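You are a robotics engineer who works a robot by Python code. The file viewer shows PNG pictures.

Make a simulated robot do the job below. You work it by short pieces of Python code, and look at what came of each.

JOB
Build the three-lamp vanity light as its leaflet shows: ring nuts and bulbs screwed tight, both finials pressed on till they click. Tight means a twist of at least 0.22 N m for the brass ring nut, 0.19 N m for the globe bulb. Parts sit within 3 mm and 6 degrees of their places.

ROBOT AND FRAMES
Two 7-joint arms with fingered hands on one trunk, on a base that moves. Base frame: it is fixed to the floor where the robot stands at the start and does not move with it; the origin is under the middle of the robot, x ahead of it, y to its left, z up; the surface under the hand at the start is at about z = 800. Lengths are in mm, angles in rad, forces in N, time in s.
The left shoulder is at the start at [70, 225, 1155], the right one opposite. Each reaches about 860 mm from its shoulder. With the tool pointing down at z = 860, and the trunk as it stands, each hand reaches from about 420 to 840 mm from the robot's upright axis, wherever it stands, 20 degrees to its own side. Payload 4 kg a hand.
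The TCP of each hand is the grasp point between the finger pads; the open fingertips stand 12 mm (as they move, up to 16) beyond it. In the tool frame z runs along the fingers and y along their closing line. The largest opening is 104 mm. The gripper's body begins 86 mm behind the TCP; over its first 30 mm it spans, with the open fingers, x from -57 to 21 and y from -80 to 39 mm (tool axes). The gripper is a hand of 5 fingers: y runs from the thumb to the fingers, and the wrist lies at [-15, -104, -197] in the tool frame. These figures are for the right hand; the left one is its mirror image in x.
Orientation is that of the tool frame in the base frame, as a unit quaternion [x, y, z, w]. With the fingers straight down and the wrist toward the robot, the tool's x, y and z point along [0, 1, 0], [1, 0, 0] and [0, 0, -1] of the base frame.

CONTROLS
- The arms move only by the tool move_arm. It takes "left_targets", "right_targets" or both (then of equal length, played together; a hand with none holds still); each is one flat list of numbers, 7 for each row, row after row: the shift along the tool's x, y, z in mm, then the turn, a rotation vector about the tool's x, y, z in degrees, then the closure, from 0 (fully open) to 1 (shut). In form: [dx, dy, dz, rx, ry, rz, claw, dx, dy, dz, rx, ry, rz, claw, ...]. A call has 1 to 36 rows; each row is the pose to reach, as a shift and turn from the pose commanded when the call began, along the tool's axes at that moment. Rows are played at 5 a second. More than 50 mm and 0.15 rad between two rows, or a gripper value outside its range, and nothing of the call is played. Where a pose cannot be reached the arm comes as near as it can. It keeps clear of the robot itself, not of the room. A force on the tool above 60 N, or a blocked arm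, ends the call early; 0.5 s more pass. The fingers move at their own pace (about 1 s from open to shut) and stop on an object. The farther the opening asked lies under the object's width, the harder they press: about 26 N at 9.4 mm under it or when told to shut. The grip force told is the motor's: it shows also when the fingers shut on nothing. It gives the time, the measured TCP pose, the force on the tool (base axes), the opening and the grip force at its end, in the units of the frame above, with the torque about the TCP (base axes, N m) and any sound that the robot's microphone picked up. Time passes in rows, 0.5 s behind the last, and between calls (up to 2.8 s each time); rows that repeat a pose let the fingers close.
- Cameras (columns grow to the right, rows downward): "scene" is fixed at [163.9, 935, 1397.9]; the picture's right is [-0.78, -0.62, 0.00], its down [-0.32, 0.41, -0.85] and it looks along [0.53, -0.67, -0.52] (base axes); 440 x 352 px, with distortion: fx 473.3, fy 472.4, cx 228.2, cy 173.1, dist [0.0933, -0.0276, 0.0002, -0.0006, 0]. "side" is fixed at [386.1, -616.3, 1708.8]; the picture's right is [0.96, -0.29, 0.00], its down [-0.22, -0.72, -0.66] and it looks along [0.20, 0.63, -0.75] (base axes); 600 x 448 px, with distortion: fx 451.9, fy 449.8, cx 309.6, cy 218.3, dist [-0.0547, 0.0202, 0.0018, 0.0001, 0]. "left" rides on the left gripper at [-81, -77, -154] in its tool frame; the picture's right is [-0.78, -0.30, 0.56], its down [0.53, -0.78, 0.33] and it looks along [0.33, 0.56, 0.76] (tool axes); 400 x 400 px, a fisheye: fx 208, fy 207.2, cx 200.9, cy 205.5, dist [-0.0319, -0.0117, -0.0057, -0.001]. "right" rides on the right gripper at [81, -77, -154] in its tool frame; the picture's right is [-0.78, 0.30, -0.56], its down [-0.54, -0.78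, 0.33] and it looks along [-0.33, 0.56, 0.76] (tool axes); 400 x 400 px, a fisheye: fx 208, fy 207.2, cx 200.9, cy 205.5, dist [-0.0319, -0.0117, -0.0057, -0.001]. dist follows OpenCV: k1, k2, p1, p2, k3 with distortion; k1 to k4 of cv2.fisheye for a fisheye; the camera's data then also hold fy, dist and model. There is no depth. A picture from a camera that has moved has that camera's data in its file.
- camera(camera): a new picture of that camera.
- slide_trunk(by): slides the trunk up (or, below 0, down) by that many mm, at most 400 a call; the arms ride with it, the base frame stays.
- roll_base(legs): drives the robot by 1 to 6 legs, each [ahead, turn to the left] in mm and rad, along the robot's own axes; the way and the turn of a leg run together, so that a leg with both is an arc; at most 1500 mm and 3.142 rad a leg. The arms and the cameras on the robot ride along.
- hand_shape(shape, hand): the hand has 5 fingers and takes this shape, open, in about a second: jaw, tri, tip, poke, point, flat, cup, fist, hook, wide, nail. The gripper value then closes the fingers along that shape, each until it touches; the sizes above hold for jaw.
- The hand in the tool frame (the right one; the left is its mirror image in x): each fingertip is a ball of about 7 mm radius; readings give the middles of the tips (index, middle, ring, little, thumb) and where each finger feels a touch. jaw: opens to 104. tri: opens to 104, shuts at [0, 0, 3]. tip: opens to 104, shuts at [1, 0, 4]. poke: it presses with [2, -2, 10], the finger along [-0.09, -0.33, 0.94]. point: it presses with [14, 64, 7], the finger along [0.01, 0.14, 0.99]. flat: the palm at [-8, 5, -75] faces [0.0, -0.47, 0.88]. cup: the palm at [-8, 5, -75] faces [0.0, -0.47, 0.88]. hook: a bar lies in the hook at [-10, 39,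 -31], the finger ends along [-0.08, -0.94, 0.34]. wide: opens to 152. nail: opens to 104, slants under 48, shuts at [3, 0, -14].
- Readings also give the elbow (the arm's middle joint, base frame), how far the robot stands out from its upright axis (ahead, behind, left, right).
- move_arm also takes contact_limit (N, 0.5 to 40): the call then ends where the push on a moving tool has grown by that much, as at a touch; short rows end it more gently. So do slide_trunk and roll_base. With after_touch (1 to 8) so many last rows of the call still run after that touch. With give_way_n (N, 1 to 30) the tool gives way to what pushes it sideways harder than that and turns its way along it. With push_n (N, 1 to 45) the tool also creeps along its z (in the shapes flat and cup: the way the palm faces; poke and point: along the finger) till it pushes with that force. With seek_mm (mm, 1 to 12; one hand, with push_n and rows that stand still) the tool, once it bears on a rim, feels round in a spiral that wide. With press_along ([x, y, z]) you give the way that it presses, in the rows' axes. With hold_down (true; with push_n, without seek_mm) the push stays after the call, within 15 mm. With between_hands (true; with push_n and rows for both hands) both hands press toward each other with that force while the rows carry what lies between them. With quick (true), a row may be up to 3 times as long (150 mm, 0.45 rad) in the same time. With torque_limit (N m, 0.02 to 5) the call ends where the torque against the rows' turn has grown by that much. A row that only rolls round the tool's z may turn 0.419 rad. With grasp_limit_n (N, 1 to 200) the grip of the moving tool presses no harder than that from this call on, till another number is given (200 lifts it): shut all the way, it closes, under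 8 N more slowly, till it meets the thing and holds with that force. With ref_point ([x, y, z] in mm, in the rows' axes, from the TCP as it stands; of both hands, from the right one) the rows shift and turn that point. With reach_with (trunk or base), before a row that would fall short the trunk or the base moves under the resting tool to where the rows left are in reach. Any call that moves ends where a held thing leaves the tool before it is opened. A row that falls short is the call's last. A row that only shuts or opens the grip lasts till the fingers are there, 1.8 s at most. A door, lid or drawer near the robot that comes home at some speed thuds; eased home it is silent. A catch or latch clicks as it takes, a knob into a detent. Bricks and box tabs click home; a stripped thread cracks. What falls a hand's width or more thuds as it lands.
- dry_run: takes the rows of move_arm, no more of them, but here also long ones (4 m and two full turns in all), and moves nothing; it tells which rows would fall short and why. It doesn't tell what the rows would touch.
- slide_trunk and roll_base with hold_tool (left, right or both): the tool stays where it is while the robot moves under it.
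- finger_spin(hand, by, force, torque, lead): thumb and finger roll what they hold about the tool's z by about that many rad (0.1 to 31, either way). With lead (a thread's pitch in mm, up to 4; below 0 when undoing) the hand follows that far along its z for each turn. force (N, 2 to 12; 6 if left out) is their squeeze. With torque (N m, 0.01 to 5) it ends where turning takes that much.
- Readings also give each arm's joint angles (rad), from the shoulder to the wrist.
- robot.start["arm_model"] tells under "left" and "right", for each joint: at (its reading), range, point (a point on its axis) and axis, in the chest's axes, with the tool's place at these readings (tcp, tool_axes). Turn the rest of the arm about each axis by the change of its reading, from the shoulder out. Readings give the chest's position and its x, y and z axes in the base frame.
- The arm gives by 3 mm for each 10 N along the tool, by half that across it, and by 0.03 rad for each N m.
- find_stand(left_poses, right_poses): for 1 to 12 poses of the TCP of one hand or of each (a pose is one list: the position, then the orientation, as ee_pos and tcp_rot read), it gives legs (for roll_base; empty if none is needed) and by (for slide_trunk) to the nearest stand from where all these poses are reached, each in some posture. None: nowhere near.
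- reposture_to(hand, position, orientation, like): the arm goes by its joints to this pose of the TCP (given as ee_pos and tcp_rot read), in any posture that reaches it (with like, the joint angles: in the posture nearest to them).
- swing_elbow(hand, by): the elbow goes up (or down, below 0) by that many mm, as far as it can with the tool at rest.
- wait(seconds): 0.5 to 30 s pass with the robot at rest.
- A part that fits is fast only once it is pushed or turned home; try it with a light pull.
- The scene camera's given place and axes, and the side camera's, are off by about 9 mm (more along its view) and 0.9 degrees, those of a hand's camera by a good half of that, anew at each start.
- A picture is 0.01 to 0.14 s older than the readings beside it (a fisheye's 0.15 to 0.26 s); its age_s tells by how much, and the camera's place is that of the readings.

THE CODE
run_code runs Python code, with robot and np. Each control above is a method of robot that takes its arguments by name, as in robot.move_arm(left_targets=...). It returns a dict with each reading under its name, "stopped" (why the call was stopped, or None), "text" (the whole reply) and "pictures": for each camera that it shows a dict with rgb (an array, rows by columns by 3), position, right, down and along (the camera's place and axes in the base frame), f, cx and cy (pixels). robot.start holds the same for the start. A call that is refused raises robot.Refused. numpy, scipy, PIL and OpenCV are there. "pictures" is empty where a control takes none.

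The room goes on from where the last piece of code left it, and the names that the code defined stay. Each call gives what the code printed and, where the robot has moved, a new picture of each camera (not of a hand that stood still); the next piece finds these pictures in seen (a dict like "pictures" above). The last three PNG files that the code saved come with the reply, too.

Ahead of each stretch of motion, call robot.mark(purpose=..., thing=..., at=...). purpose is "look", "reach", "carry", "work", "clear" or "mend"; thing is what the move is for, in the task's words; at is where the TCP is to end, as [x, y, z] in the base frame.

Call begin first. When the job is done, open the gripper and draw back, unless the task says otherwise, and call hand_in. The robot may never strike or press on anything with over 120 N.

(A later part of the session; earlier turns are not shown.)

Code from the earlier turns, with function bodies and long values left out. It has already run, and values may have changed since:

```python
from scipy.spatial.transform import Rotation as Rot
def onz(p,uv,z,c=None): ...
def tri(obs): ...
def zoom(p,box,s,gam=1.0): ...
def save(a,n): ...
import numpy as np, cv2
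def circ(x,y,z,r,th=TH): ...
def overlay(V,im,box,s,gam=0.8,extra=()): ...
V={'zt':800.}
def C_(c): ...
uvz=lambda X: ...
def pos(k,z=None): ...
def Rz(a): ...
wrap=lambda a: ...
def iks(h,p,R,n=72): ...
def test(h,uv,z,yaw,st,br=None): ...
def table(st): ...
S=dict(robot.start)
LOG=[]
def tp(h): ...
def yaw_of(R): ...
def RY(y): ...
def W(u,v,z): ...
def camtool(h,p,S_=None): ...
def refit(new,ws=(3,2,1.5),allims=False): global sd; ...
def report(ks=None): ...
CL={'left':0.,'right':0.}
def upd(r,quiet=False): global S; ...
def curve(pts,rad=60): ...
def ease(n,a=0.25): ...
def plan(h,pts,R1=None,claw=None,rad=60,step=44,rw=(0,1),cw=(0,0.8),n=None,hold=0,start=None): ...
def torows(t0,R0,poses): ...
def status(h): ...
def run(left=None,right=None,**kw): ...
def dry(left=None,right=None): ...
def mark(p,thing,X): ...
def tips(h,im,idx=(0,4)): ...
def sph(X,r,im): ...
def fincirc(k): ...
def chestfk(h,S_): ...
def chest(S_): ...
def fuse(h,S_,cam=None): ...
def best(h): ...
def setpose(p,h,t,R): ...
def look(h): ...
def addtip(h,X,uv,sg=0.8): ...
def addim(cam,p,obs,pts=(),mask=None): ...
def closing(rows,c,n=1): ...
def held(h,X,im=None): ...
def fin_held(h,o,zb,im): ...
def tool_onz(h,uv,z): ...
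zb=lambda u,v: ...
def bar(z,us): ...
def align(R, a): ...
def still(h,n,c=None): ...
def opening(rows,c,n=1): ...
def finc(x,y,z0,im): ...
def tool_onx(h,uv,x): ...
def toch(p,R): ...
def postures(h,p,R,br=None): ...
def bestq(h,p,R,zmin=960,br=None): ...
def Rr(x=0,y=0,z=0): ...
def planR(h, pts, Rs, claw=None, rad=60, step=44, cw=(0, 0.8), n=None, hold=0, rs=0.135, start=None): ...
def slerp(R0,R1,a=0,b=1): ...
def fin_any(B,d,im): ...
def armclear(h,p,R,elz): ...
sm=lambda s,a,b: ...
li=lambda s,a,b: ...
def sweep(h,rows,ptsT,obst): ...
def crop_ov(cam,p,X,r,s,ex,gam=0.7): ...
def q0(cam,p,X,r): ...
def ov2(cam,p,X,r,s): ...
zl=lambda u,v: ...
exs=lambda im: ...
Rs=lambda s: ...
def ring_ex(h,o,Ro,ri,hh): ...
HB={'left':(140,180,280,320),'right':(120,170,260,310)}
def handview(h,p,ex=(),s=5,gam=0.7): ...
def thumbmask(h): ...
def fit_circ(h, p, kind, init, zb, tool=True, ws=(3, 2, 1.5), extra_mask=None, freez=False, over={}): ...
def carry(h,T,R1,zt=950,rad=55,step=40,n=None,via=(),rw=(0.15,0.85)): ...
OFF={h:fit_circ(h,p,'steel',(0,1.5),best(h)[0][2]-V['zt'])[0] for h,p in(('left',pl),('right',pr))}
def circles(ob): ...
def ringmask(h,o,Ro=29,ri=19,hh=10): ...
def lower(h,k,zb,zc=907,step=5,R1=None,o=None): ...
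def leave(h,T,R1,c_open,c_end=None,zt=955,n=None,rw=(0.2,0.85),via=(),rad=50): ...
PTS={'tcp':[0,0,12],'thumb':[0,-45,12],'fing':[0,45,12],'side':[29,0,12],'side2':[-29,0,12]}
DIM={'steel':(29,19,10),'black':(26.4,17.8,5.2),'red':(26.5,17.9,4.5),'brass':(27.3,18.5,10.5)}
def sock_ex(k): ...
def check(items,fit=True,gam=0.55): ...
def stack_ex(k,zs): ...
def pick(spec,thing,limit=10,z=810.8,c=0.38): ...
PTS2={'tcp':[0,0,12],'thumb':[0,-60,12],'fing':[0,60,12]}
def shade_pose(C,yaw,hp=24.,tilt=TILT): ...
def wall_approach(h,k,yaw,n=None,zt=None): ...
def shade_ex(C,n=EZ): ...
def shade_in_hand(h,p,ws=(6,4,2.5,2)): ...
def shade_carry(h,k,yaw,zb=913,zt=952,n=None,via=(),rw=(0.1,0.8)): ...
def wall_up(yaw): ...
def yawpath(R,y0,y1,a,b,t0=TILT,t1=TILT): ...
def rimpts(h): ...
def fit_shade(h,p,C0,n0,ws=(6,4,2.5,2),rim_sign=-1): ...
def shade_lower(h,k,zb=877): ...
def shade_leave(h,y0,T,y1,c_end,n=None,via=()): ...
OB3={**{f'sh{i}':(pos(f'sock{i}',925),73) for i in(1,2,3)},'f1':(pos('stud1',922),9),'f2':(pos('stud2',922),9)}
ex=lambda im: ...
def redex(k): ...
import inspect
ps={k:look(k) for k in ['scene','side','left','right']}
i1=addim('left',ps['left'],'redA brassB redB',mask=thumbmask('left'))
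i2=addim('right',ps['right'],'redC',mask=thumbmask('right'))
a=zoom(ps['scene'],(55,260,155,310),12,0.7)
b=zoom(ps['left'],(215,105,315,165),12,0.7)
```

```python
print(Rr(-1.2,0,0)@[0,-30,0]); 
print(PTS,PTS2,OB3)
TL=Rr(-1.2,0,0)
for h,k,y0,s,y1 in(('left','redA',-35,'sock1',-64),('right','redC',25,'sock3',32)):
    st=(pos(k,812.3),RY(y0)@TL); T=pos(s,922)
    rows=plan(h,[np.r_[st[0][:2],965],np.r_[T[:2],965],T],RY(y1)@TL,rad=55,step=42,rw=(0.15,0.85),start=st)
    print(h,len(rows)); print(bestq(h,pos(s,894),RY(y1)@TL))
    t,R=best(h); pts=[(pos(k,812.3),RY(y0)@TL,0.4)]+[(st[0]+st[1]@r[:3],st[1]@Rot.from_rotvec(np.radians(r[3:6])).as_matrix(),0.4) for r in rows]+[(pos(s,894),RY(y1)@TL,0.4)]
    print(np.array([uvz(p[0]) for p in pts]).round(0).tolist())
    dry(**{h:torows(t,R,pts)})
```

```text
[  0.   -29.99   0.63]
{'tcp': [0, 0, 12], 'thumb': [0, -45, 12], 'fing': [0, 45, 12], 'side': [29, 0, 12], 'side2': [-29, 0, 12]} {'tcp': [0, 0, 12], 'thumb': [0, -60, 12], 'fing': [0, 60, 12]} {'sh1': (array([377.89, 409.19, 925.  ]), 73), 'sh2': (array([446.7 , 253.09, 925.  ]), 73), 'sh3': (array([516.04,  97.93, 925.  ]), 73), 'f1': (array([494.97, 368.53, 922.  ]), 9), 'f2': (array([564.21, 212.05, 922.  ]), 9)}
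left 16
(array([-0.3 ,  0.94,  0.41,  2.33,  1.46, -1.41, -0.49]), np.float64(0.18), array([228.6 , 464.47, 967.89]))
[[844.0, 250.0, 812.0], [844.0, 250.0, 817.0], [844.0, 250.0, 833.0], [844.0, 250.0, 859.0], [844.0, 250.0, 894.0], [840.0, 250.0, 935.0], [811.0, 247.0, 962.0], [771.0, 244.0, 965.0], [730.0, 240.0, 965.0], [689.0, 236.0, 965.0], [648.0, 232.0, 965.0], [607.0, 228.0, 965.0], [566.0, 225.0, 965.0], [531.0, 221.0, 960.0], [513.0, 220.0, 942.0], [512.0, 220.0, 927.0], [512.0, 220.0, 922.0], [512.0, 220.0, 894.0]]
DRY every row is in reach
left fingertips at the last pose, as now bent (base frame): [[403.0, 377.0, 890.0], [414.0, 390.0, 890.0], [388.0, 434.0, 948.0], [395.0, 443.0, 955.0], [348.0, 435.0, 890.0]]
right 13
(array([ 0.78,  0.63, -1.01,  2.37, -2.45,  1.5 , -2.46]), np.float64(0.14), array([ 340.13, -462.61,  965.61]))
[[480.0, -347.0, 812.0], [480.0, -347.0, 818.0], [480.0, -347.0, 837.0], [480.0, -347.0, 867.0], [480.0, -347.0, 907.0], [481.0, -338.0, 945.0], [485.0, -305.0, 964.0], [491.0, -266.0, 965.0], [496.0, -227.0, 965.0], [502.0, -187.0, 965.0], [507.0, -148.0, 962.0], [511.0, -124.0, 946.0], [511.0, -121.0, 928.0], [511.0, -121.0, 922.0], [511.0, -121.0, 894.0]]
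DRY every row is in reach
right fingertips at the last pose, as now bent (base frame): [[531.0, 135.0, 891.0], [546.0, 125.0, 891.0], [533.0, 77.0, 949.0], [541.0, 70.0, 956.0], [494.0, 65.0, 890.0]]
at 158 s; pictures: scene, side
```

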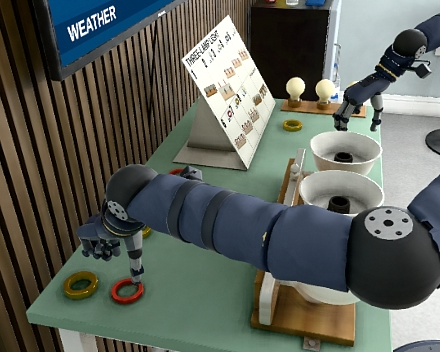

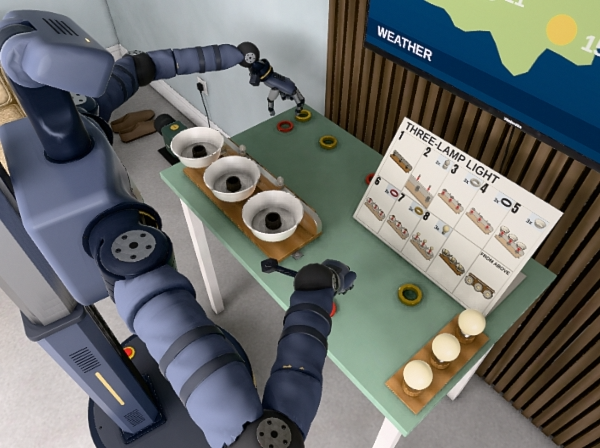

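```python
DIM['red']=(26,19,6)
def touch(h):
    tt=S[h+'_touch'] if h+'_touch' in LOG[-1] else None
    return None if tt is None else [tt[0],tt[1],tt[4]]
RP={}
def pickring(spec,thing,limit=5,c=0.42,zd=812.6):
    rows={}
    for h,(k,R) in spec.items():
        T=pos(k,zd)-R@[0,0.5,0]; rows[h]=plan(h,[T+[0,0,22],T],R,claw=c,n=5)
    mark('reach',thing,T); run(**rows)
    run(**{h:np.vstack([still(h,2),still(h,2,1.0)]) for h in spec},push_n=4,grasp_limit_n=limit); ps_={}
    for h,(k,R) in spec.items():
        ps_[h]=look(h); t,Rn=best(h); c_,_,_,q=fit_circ(h,ps_[h],k[:-1],pos(k)[:2],V['zt'],tool=False); c_[2]=V['zt']
        OFF[h]=Rn.T@(c_-t); RP[h]=Rn.T@[0,0,-1]; print(h,'offset',OFF[h],'axis',RP[h].round(3),q,'touch',touch(h))
    return ps_
def ringR(h,yaw): return align(RY(yaw),RP[h])
def tosock(h,s,yaw,zb=910,zt=965,**kw):
    R1=ringR(h,yaw); T=pos(s,zb)-R1@OFF[h]; return carry(h,T,R1,zt=zt,step=44,**kw),T
spec={'left':('redA',RY(-35)@TL),'right':('redC',RY(25)@TL)}; dest={'left':('sock1',-64),'right':('sock3',32)}
p0=pickring(spec,'red ring')
ok=all(39<S[h+'_opening']<47 and np.linalg.norm(OFF[h][:2])<3.5 for h in spec)
if ok:
    rows={}
    for h in spec: rows[h],T=tosock(h,*dest[h])
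    mark('carry','red ring',T); run(**rows)
    p1={h:look(h) for h in spec}; good=True
    for h in spec:
        o,_,_,q=fit_circ(h,p1[h],'red',OFF[h],OFF[h][2],ws=(2,1.5)); t,R=best(h); print(h,'refit',o,q,'ring',uvz(t+R@OFF[h]),'touch',touch(h))
        good&=bool(np.linalg.norm((o-OFF[h])[:2])<1.6 and 39<S[h+'_opening']<47)
    img=[handview(h,p1[h],ring_ex(h,OFF[h],*DIM['red'])+sock_ex(dest[h][0]),gam=0.6) for h in spec]; save(np.hstack(img),'a.png')
    if good:
        mark('carry','red ring',pos('sock3',895))
        run(**{h:lower(h,dest[h][0],881.5,R1=ringR(h,dest[h][1])) for h in spec},contact_limit=4)
        for h in spec: t,R=best(h); print(h,'ring',uvz(t+R@OFF[h]),'touch',touch(h))
        p2={h:look(h) for h in spec}; save(np.hstack([handview(h,p2[h],(),gam=0.6) for h in spec]),'b.png')
```

```text
left uvz [844.44 250.11 813.24] yaw -35.0 tilt [ 0.96 -0.58] F [-0.4  1.4  0.7] T [0.01 0.02 0.01] open 60.8 grip 0.1
   tips [-9.  38.3  4.4] [ 7.8 36.8  3.7] [  0.1 -39.2   2. ] q [ 1.17  0.88 -1.33  1.07  1.64 -0.76 -0.42] elbow [ 469.86  400.02 1066.8 ]
right uvz [ 478.52 -347.55  812.22] yaw 25.0 tilt [1.06 0.38] F [0.2 0.2 1.1] T [-0.01  0.02  0.02] open 60.2 grip 0.1
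   tips [ 9.3 37.9  3.5] [-9.4 37.4  4.9] [ -0.6 -37.    3.6] q [ 1.35  1.48 -1.9   2.28 -2.33  0.57 -2.59] elbow [ 167.65 -583.41 1133.6 ]
   left_touch : [None, None, None, None, [-3.9, -42.7, 12.6]]
   right_touch : [None, None, None, None, [3.7, -42.0, 11.3]]
   left joints allow a turn about the tool's z of : [0.698, -2.269]
   right joints allow a turn about the tool's z of : [5.934, 0.0]
left uvz [844.2  250.68 812.33] yaw -35.0 tilt [ 0.83 -0.48] F [-1.4 -0.2  4.2] T [0.02 0.2  0.  ] open 44.8 grip 4.9
   tips [-7.7 25.4  4.6] [ 8.9 25.5  3.4] [ -0.2 -35.5   2.9] q [ 1.17  0.88 -1.33  1.07  1.64 -0.76 -0.42] elbow [ 469.4   401.21 1068.8 ]
right uvz [ 478.51 -347.53  812.27] yaw 25.0 tilt [1.04 0.38] F [-0.3 -0.8  0.8] T [-0.06  0.04 -0.02] open 43.4 grip 5.3
   tips [ 9.1 25.1  4.2] [-8.8 26.4  4.3] [  0.8 -35.    3. ] q [ 1.35  1.47 -1.9   2.28 -2.33  0.57 -2.59] elbow [ 167.91 -587.24 1130.6 ]
   left_mean force : [-0.73, -0.23, 3.65]
   left_touch : [[-6.3, 21.2, 3.8], [6.6, 20.0, 4.2], None, None, [-1.9, -35.2, 8.7]]
   right_mean force : [-0.23, -0.64, 3.54]
   right_touch : [[7.2, 20.3, 5.0], [-8.0, 20.8, 5.0], None, None, [1.8, -32.3, 5.9]]
   left joints allow a turn about the tool's z of : [0.698, -2.269]
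   right joints allow a turn about the tool's z of : [5.934, 0.0]
left offset [-0.39 -3.69 12.35] axis [-0.   -0.02  1.  ] (30, 0.25) touch [[-6.3, 21.2, 3.8], [6.6, 20.0, 4.2], [-1.9, -35.2, 8.7]]
right offset [-1.08 -3.64 12.09] axis [ 0.   -0.02  1.  ] (25, 0.14) touch [[7.2, 20.3, 5.0], [-8.0, 20.8, 5.0], [1.8, -32.3, 5.9]]
at 161 s; pictures: scene, right, left, side
```

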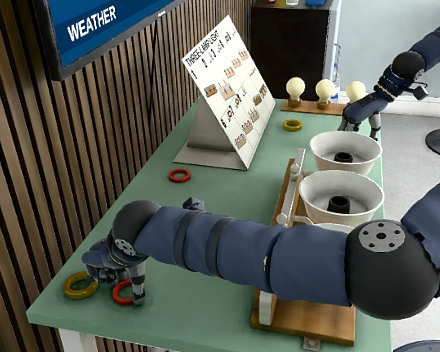

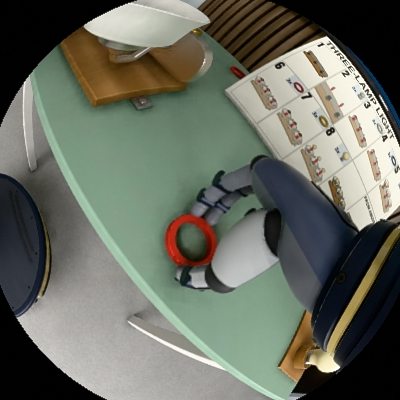

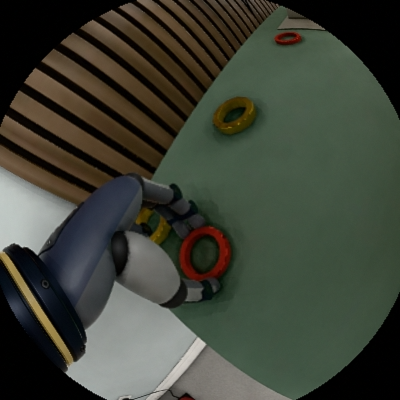

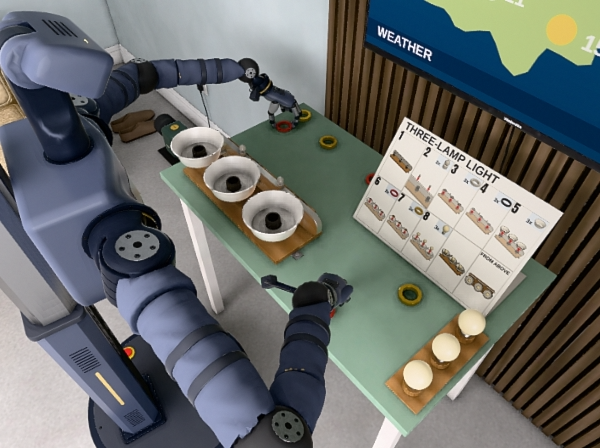

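```python
save(np.hstack([handview(h,p0[h],ring_ex(h,OFF[h],*DIM['red']),s=6,gam=0.6) for h in spec]),'a.png'); print(HB)
```

```text
{'left': (140, 180, 280, 320), 'right': (120, 170, 260, 310)}
at 161 s; pictures: a.png
```

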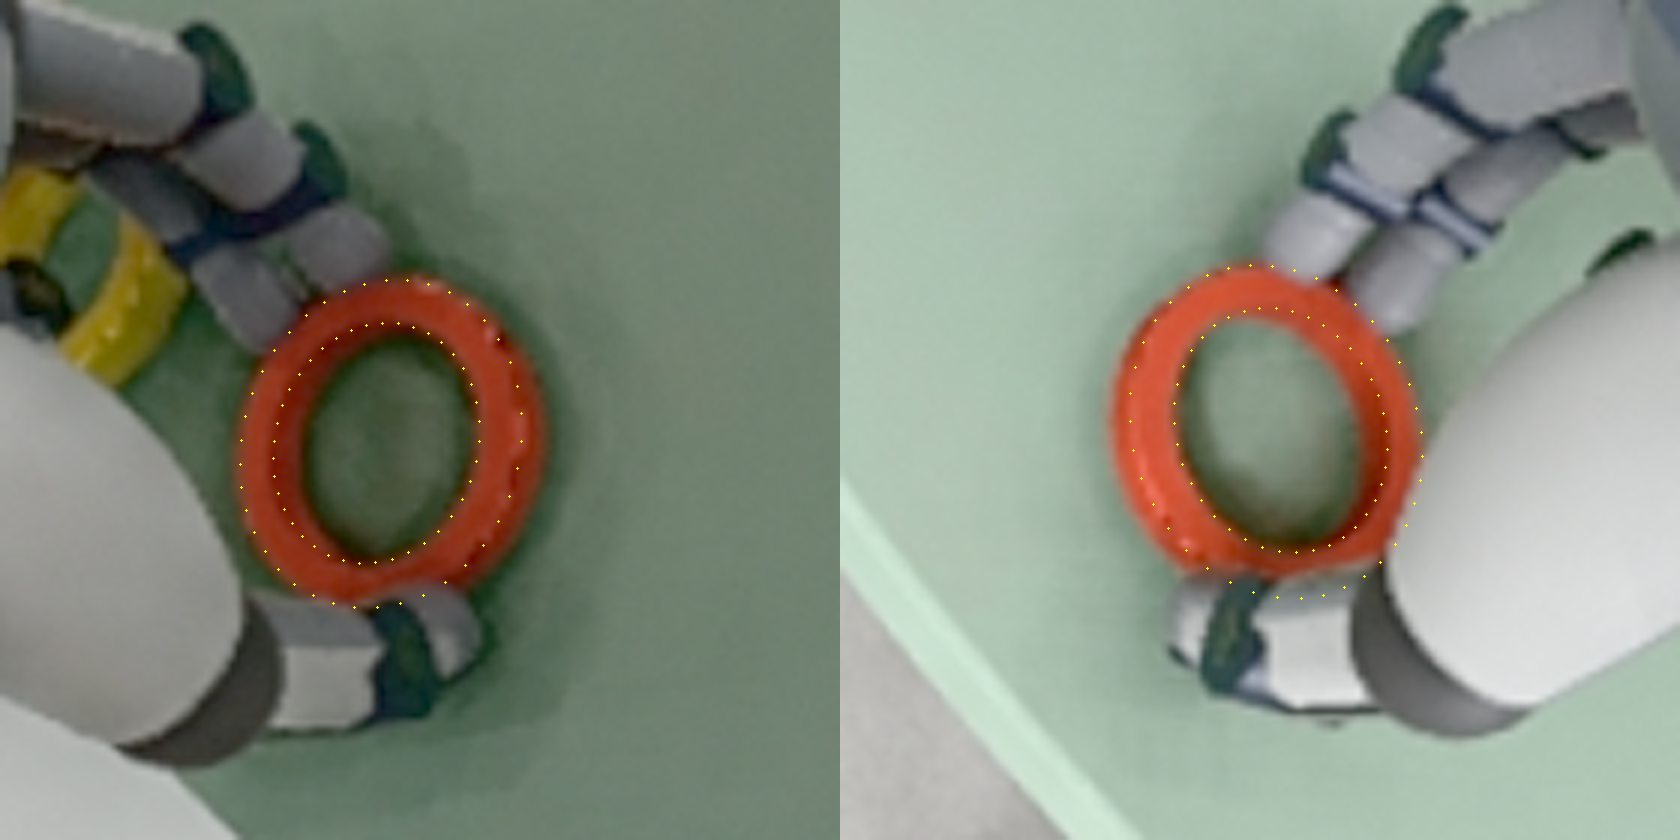

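```python
def placering(dest,kind,thing,zb,guess=None,**kw):
    rows={}
    for h in dest:
        if guess is not None: OFF[h]=OFF[h]*[1,0,1]+[0,guess(OFF[h][1]),0]
        rows[h],T=tosock(h,*dest[h],**kw)
    mark('carry',thing,T); run(**rows)
    p1={h:look(h) for h in dest}; good=True
    for h in dest:
        o,_,_,q=fit_circ(h,p1[h],kind,OFF[h],OFF[h][2],ws=(3,2,1.5)); t,R=best(h); tc=touch(h); print(h,'refit',o,q,'ring',uvz(t+R@o),'touch',tc)
        good&=bool(np.linalg.norm((o-OFF[h])[:2])<3 and q[0]>=15 and q[1]<0.45 and tc is not None and tc[2] is not None and tc[2][2]<6.5); OFF[h]=o
    img=[handview(h,p1[h],ring_ex(h,OFF[h],*DIM[kind])+sock_ex(dest[h][0]),gam=0.6) for h in dest]; save(np.hstack(img),'a.png')
    if good:
        run(**{h:lower(h,dest[h][0],zb,zc=906.5,R1=ringR(h,dest[h][1])) for h in dest},contact_limit=4)
        for h in dest: t,R=best(h); print(h,'ring',uvz(t+R@OFF[h]),'touch',touch(h))
        p2={h:look(h) for h in dest}; save(np.hstack([handview(h,p2[h],(),gam=0.6) for h in dest]),'b.png')
    return good
placering(dest,'red','red ring',881.5,guess=lambda y:y*0.6,zt=965)
```

```text
left uvz [513.19 219.4  919.94] yaw -64.1 tilt [ 0.73 -1.13] F [ 0.   0.1 -0.2] T [ 0.    0.04 -0.02] open 44.0 grip 4.9
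   tips [-9.1 25.7  4.4] [ 8.9 25.5  3.4] [ -0.4 -34.9   3.5] q [ 1.13  1.74 -1.31  2.35  1.81 -0.78 -0.51] elbow [ 243.08  523.7  1170.9 ]
right uvz [ 512.08 -119.99  923.27] yaw 32.1 tilt [0.97 1.01] F [0.2 0.4 0.2] T [-0.02  0.    0.02] open 42.0 grip 5.5
   tips [ 9.1 25.1  4.2] [-8.6 26.   4.3] [ -1.2 -34.5   2.8] q [ 1.55  0.75 -1.68  2.39 -2.25  1.13 -2.04] elbow [ 387.85 -497.61 1139.  ]
   left_touch : [[-7.3, 22.9, 3.9], [7.7, 20.7, 3.8], None, None, [0.5, -29.5, 5.0]]
   right_touch : [[6.6, 19.9, 5.6], [-7.6, 20.8, 4.9], None, None, [-2.3, -29.0, 5.2]]
   left joints allow a turn about the tool's z of : [3.316, -0.349]
   right joints allow a turn about the tool's z of : [5.411, -0.524]
left refit [-0.44 -3.17 12.35] (28, 0.15) ring [511.4  221.82 907.37] touch [[-7.3, 22.9, 3.9], [7.7, 20.7, 3.8], [0.5, -29.5, 5.0]]
right refit [-1.77 -3.1  12.09] (26, 0.44) ring [ 510.2  -122.69  911.57] touch [[6.6, 19.9, 5.6], [-7.6, 20.8, 4.9], [-2.3, -29.0, 5.2]]
STOPPED: stopped in row 6 (right hand): the force on the tool changed by as much as was asked; the commanded pose now lies on the row's line, as far along as the tool got
left uvz [513.6  217.07 895.03] yaw -64.1 tilt [ 0.62 -0.74] F [ 0.8 -1.2  0.9] T [ 0.01 -0.01  0.  ] open 40.4 grip 4.9
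   tips [-9.3 24.1  4.3] [ 9.1 23.6  3.2] [  0.1 -30.8   3.4] q [ 1.09  1.71 -1.35  2.33  1.73 -0.72 -0.49] elbow [ 254.16  521.05 1165.3 ]
right uvz [ 513.7  -117.55  895.68] yaw 31.9 tilt [1.14 0.36] F [ 0.2 -0.1  1.5] T [-0.02  0.02  0.02] open 37.8 grip 5.0
   tips [ 8.5 23.7  3.2] [-7.7 23.3  3.2] [ -0.3 -32.7   3.1] q [ 1.48  0.73 -1.72  2.37 -2.36  1.13 -2.02] elbow [ 390.83 -492.15 1125.2 ]
   left_touch : [[-7.5, 21.2, 4.9], [6.5, 20.7, 5.9], None, None, [-0.3, -28.9, 4.0]]
   right_touch : [[8.4, 19.7, 5.6], [-6.6, 19.7, 6.2], None, None, [-0.8, -29.1, 3.7]]
   left joints allow a turn about the tool's z of : [3.316, -0.524]
   right joints allow a turn about the tool's z of : [5.411, -0.524]
   stopped in row 6 (right hand) : the force on the tool changed by as much as was asked; the commanded pose now lies on the row's line, as far along as the tool got
left ring [511.95 219.57 882.63] touch [[-7.5, 21.2, 4.9], [6.5, 20.7, 5.9], [-0.3, -28.9, 4.0]]
right ring [ 512.24 -120.62  883.54] touch [[8.4, 19.7, 5.6], [-6.6, 19.7, 6.2], [-0.8, -29.1, 3.7]]
at 167 s; pictures: scene, right, left, side, a.png, b.png
```

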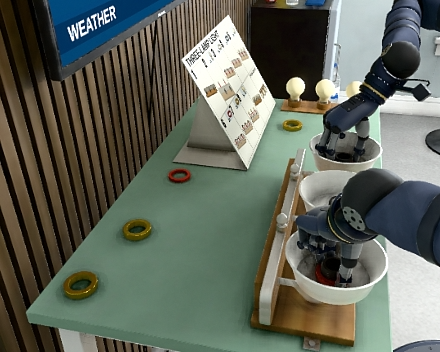

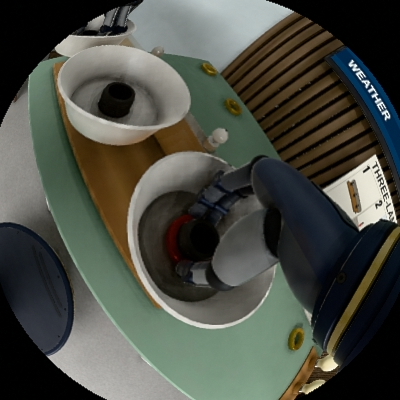

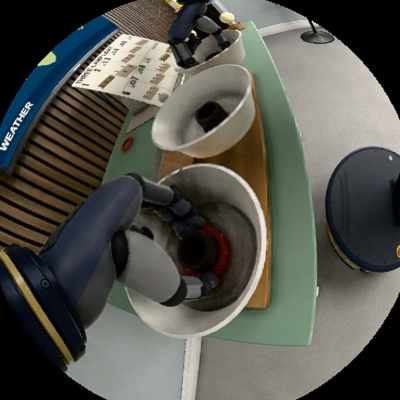

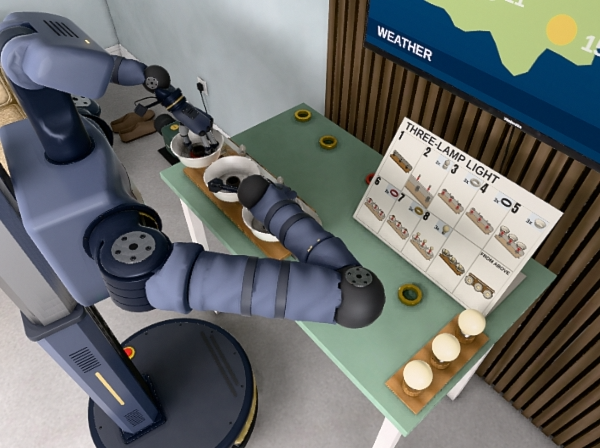

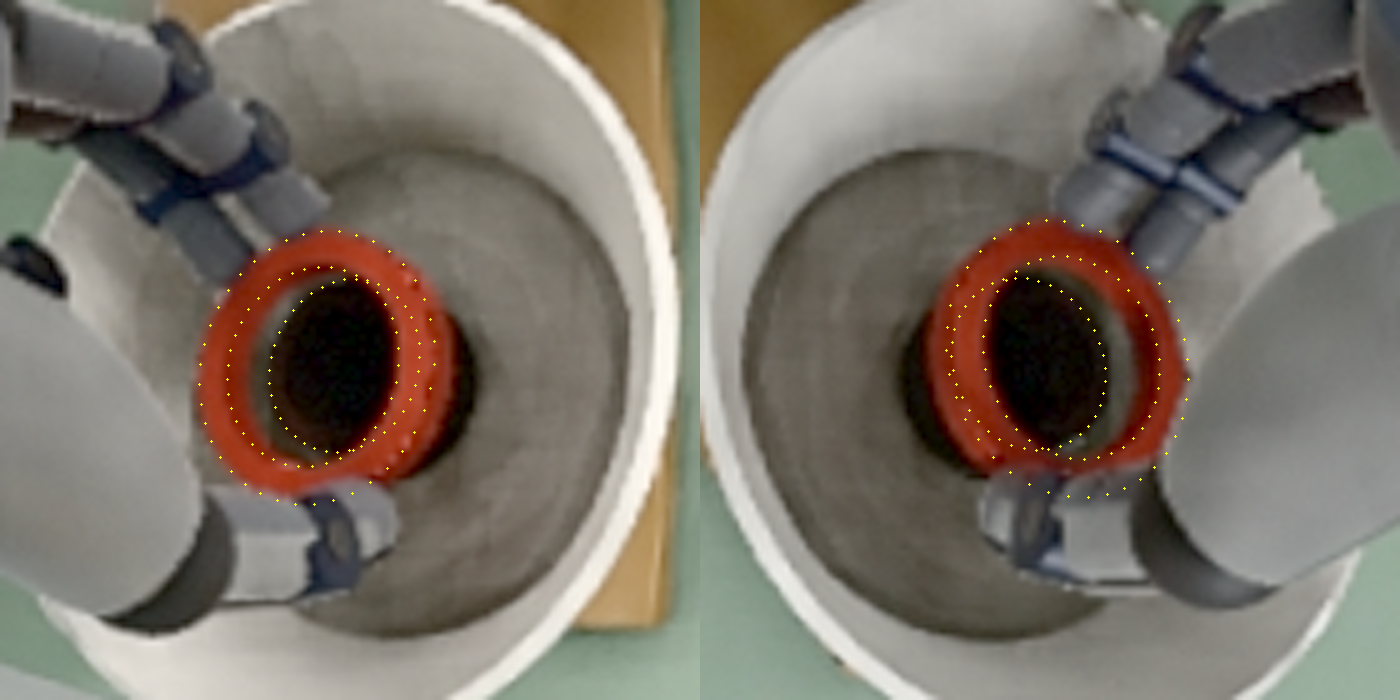

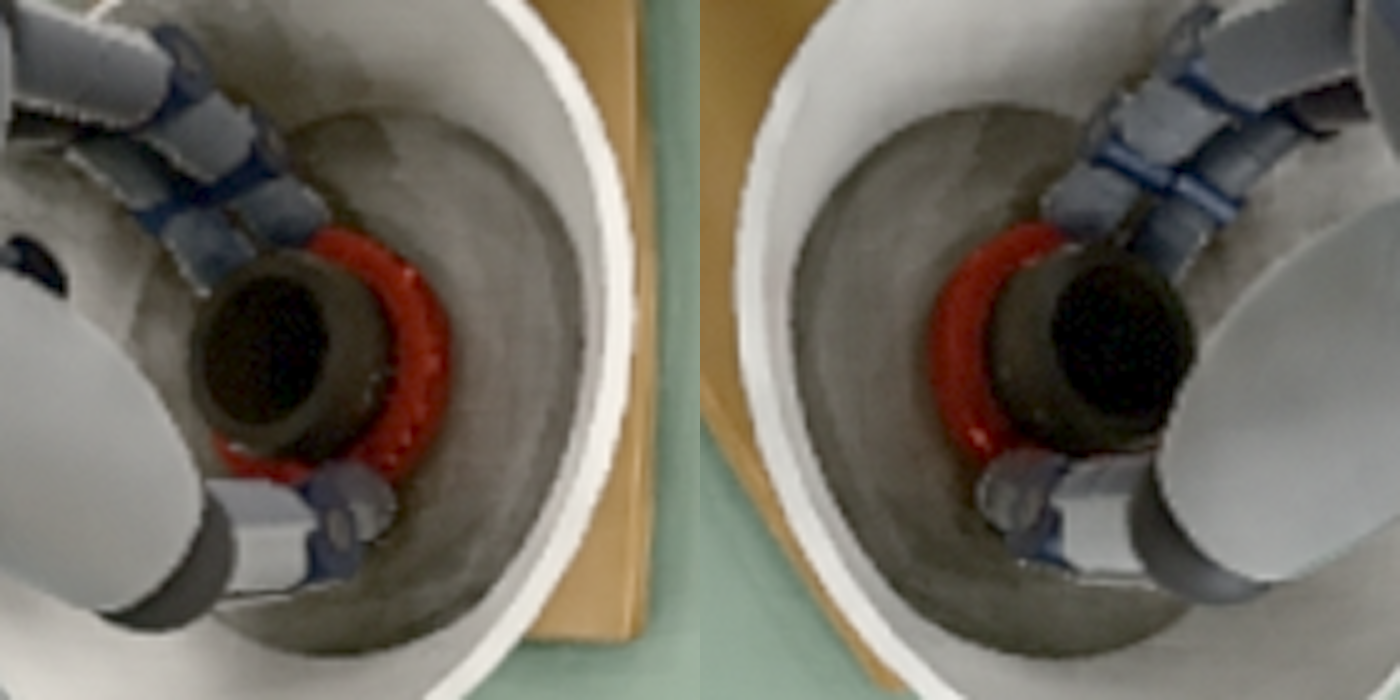

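```python
TL=Rr(-0.5,0,0)
for y in(-5,-12,-20,-28,-35): print(y,bestq('left',pos('redB',812),RY(y)@TL),bestq('left',pos('redB',862),RY(y)@TL))
for y in(-30,-20,-10,0,10): print(y,bestq('right',pos('brassC',812),RY(y)))
c0=dict(CL)
rl=leave('left',pos('redB',858),RY(-20)@TL,0.42,0.42,zt=975); rr=leave('right',pos('brassC',868),RY(-10),0.42,0.42,zt=975)
CL.update(c0); print(len(rl),len(rr)); dry(left=rl,right=rr)
print(sweep('left',rl,PTS,OB3),sweep('right',rr,PTS,OB3))
t,R=best('left'); dry(left=torows(t,R,[(pos('redB',975),RY(-20)@TL,0.42),(pos('redB',858),RY(-20)@TL,0.42),(pos('redB',811),RY(-20)@TL,0.42)]))
print(S['chest'] if 'chest' in S else [k for k in S if 'chest' in k])
```

```text
-5 (array([ 1.34, -0.17, -1.61,  0.34,  1.03, -0.84,  0.8 ]), np.float64(0.23), array([ 526.66,   71.09, 1075.75])) (array([ 1.42, -0.09, -1.61,  0.53,  1.03, -0.95,  0.86]), np.float64(0.31), array([ 541.12,   97.44, 1101.87]))
-12 (array([ 1.33, -0.12, -1.54,  0.4 ,  1.04, -0.81,  0.65]), np.float64(0.28), array([ 531.71,   86.72, 1072.69])) (array([ 1.41, -0.05, -1.54,  0.56,  1.04, -0.92,  0.71]), np.float64(0.35), array([ 543.77,  109.67, 1097.2 ]))
-20 (array([ 1.33, -0.09, -1.56,  0.41,  1.17, -0.75,  0.45]), np.float64(0.31), array([ 534.88,   95.82, 1073.47])) (array([ 1.41, -0.02, -1.55,  0.57,  1.16, -0.85,  0.52]), np.float64(0.38), array([ 546.12,  118.46, 1098.5 ]))
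-28 (array([ 1.34, -0.09, -1.57,  0.36,  1.35, -0.71,  0.18]), np.float64(0.31), array([ 535.31,   96.24, 1074.67])) (array([ 1.42, -0.01, -1.57,  0.54,  1.31, -0.81,  0.29]), np.float64(0.39), array([ 547.06,  121.72, 1099.85]))
-35 (array([ 1.24, -0.19, -0.54,  0.24,  0.59, -0.81, -0.22]), np.float64(0.2), array([ 524.38,   75.26, 1061.45])) (array([ 1.42, -0.02, -1.57,  0.48,  1.47, -0.78,  0.05]), np.float64(0.38), array([ 546.62,  119.  , 1100.91]))
-30 (array([ 1.56,  1.02, -1.99,  1.73, -2.37,  0.96, -1.66]), np.float64(0.49), array([ 312.14, -549.9 , 1139.6 ]))
-20 (array([ 1.59,  1.05, -2.03,  1.72, -2.33,  0.81, -1.85]), np.float64(0.53), array([ 302.44, -554.67, 1144.16]))
-10 (array([ 1.49,  1.1 , -1.9 ,  1.69, -2.25,  0.72, -2.14]), np.float64(0.62), array([ 287.54, -560.47, 1130.27]))
0 (array([ 1.51,  1.12, -1.93,  1.65, -2.08,  0.6 , -2.43]), np.float64(0.57), array([ 283.68, -562.21, 1133.89]))
10 (array([ 1.75,  1.05, -2.28,  1.6 , -1.75,  0.4 , -2.75]), np.float64(0.25), array([ 299.49, -555.47, 1169.74]))
22 17
DRY every row is in reach
left fingertips at the last pose, as now bent (base frame): [[881.0, 240.0, 853.0], [879.0, 258.0, 854.0], [849.0, 272.0, 921.0], [847.0, 283.0, 926.0], [825.0, 245.0, 853.0]]
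right fingertips at the last pose, as now bent (base frame): [[803.0, -131.0, 863.0], [807.0, -148.0, 863.0], [784.0, -172.0, 931.0], [786.0, -183.0, 936.0], [752.0, -153.0, 864.0]]
{('tcp', 'sh1'): 0, ('tcp', 'sh2'): 65, ('tcp', 'f1'): 41, ('thumb', 'sh1'): 0, ('thumb', 'sh2'): 72, ('thumb', 'f1'): 40, ('fing', 'sh1'): 0, ('fing', 'sh2'): 53, ('fing', 'f1'): 42, ('side', 'sh1'): 0, ('side', 'sh2'): 89, ('side', 'f1'): 46, ('side2', 'sh1'): 0, ('side2', 'sh2'): 45, ('side2', 'f1'): 45} {('tcp', 'sh3'): 0, ('thumb', 'sh3'): 0, ('fing', 'sh2'): 75, ('fing', 'sh3'): 0, ('fing', 'f2'): 66, ('side', 'sh2'): 69, ('side', 'sh3'): 0, ('side2', 'sh3'): 0}
DRY every row is in reach
left fingertips at the last pose, as now bent (base frame): [[881.0, 240.0, 806.0], [879.0, 258.0, 807.0], [849.0, 272.0, 874.0], [847.0, 283.0, 879.0], [825.0, 245.0, 806.0]]
['chest position', 'chest axes']
at 167 s; pictures: scene, side
```

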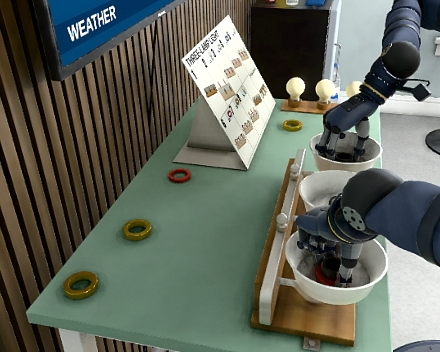

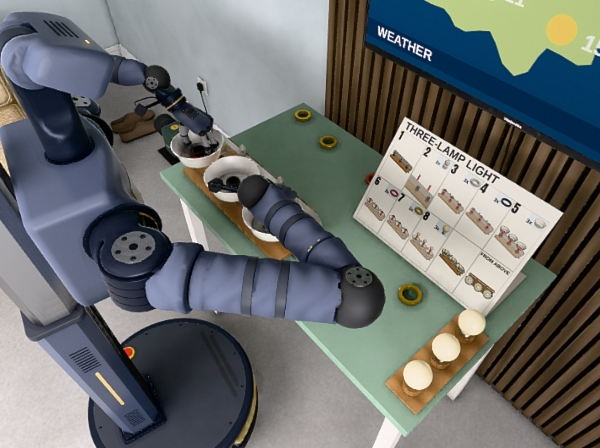

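```python
def px(a,s): return (np.array(a,float)+0.5)/s-0.5
LF={}
for nm,a,b in(('TL',(547,180),(1012,293)),('BL',(742,510),(882,541)),('TR',(686,45),(1408,535)),('BR',(826,310),(1210,785))):
    X,e=tri([(ps['scene'],px(a,3),C_('scene')),(ps['side'],px(b,2.5),C_('side'))]); LF[nm]=X; print(nm,uvz(X),np.round(e,1).tolist())
for a in((520,487),(561,440),(705,456)): print(a,uvz(onz(ps['scene'],px(a,3)[None],803,C_('scene'))[0]))
a,b=np.meshgrid(np.linspace(0,1,60),np.linspace(0,1,60)); a=a.ravel()[:,None]; b=b.ravel()[:,None]
LFP=(1-a)*((1-b)*LF['BL']+b*LF['BR'])+a*((1-b)*LF['TL']+b*LF['TR'])
def lfclear(h,p,R):
    m=np.array([1 if h=='right' else -1,1,1]); o={}
    for nm,q in dict(cam=[81,-77,-154],pip=[12,55,-35],tip=[9,40,4],mcp=[14,32,-85],lit=[-45,28,-45],wrist=[-15,-104,-197],thumb=[5,-45,-40]).items():
        X=p+R@(np.array(q)*m); o[nm]=int(np.linalg.norm(LFP-X,axis=1).min())
    return o
for y in(-20,-25,-30,-35,-40): print(y,lfclear('left',pos('redB',812),RY(y)))
for y in(-30,-20,-10,0): print(y,lfclear('right',pos('brassC',812),RY(y)),lfclear('right',pos('brassC',868),RY(y)))
```

```text
TL [ 877.67 -187.12 1063.3 ] [[-0.1, -0.1], [-0.1, 0.1]]
BL [ 729.75 -185.22  803.05] [[-0.2, -0.1], [-0.1, 0.1]]
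TR [ 877.6  -607.31 1063.41] [[0.1, 0.1], [0.1, -0.1]]
BR [ 734.61 -599.33  810.07] [[-1.8, -1.5], [-2.4, 2.2]]
(520, 487) [ 916.76 -180.5   803.  ]
(561, 440) [ 909.8  -267.37  803.  ]
(705, 456) [ 779.36 -266.69  803.  ]
-20 {'cam': 37, 'pip': 155, 'tip': 164, 'mcp': 114, 'lit': 170, 'wrist': 123, 'thumb': 100}
-25 {'cam': 44, 'pip': 151, 'tip': 162, 'mcp': 111, 'lit': 170, 'wrist': 128, 'thumb': 104}
-30 {'cam': 51, 'pip': 148, 'tip': 159, 'mcp': 109, 'lit': 170, 'wrist': 134, 'thumb': 107}
-35 {'cam': 59, 'pip': 145, 'tip': 156, 'mcp': 106, 'lit': 169, 'wrist': 139, 'thumb': 111}
-40 {'cam': 67, 'pip': 141, 'tip': 154, 'mcp': 103, 'lit': 168, 'wrist': 144, 'thumb': 115}
-30 {'cam': 167, 'pip': 39, 'tip': 38, 'mcp': 80, 'lit': 90, 'wrist': 251, 'thumb': 121} {'cam': 195, 'pip': 67, 'tip': 60, 'mcp': 108, 'lit': 117, 'wrist': 278, 'thumb': 148}
-20 {'cam': 183, 'pip': 37, 'tip': 36, 'mcp': 80, 'lit': 82, 'wrist': 255, 'thumb': 125} {'cam': 211, 'pip': 65, 'tip': 59, 'mcp': 108, 'lit': 109, 'wrist': 283, 'thumb': 151}
-10 {'cam': 198, 'pip': 37, 'tip': 36, 'mcp': 81, 'lit': 74, 'wrist': 257, 'thumb': 128} {'cam': 226, 'pip': 65, 'tip': 59, 'mcp': 109, 'lit': 101, 'wrist': 285, 'thumb': 154}
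0 {'cam': 211, 'pip': 38, 'tip': 37, 'mcp': 83, 'lit': 67, 'wrist': 256, 'thumb': 129} {'cam': 239, 'pip': 66, 'tip': 60, 'mcp': 110, 'lit': 94, 'wrist': 284, 'thumb': 155}
at 167 s; pictures: none, as the robot has not moved
```

```python
rl=leave('left',pos('redB',850),RY(-30)@TL,0.42,0.42,zt=975); rr=leave('right',pos('brassC',868),RY(-10),0.42,0.42,zt=975,n=len(rl)-1)
mark('reach','red ring',pos('redB',850)); run(left=rl,right=rr)
ps={k:look(k) for k in ['side','left','right']}
i1=addim('left',ps['left'],'redB',mask=thumbmask('left')); i2=addim('right',ps['right'],'brassC',mask=thumbmask('right'))
refit([i1,i2]); report(['redB','brassC'])
save(np.hstack([overlay(V,i1,(130,170,290,330),5,0.6),overlay(V,i2,(100,160,260,320),5,0.6)]),'a.png')
save(zoom(ps['side'],(160,115,320,255),8,0.7),'b.png')
```

```text
left uvz [ 882.91 -123.72  848.93] yaw -29.9 tilt [ 0.33 -0.16] F [ 0.2 -0.9 -0.5] T [0.   0.   0.05] open 60.6 grip 0.0
   tips [-9.2 37.1  3.9] [ 8.  37.9  3.7] [  0.2 -38.4   2.7] q [ 1.35 -0.04 -1.36  0.48  1.17 -0.83  0.18] elbow [ 542.72  113.32 1080.6 ]
right uvz [ 655.74 -452.43  866.79] yaw -10.0 tilt [-0.09 -0.02] F [ 0.6 -0.9  0.6] T [ 0.03 -0.02  0.04] open 61.0 grip 0.0
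   tips [ 8.1 37.   3.5] [-9.3 38.1  3.8] [  0.6 -38.4   3.1] q [ 1.46  1.16 -1.69  1.76 -2.14  0.88 -2.28] elbow [ 271.58 -570.88 1128.9 ]
   left joints allow a turn about the tool's z of : [0.175, -0.698]
   right joints allow a turn about the tool's z of : [5.76, -0.349]
zt 800.15 sock.h 104.32
scene [ 5.28  2.95 10.88] [ 0.26 -0.16  0.77]
side [ -0.34  -0.66 -10.82] [ 0.1   0.23 -0.57]
left [ 4.82 -2.77  1.5 ] [ 0.57 -0.12 -0.22]
right [1.92 8.02 3.53] [-0.08  0.25  0.04]
redB [ 881.64 -124.21]±0.4; brassC [ 655.55 -451.73]±0.5
at 172 s; pictures: scene, right, left, side, a.png, b.png
```

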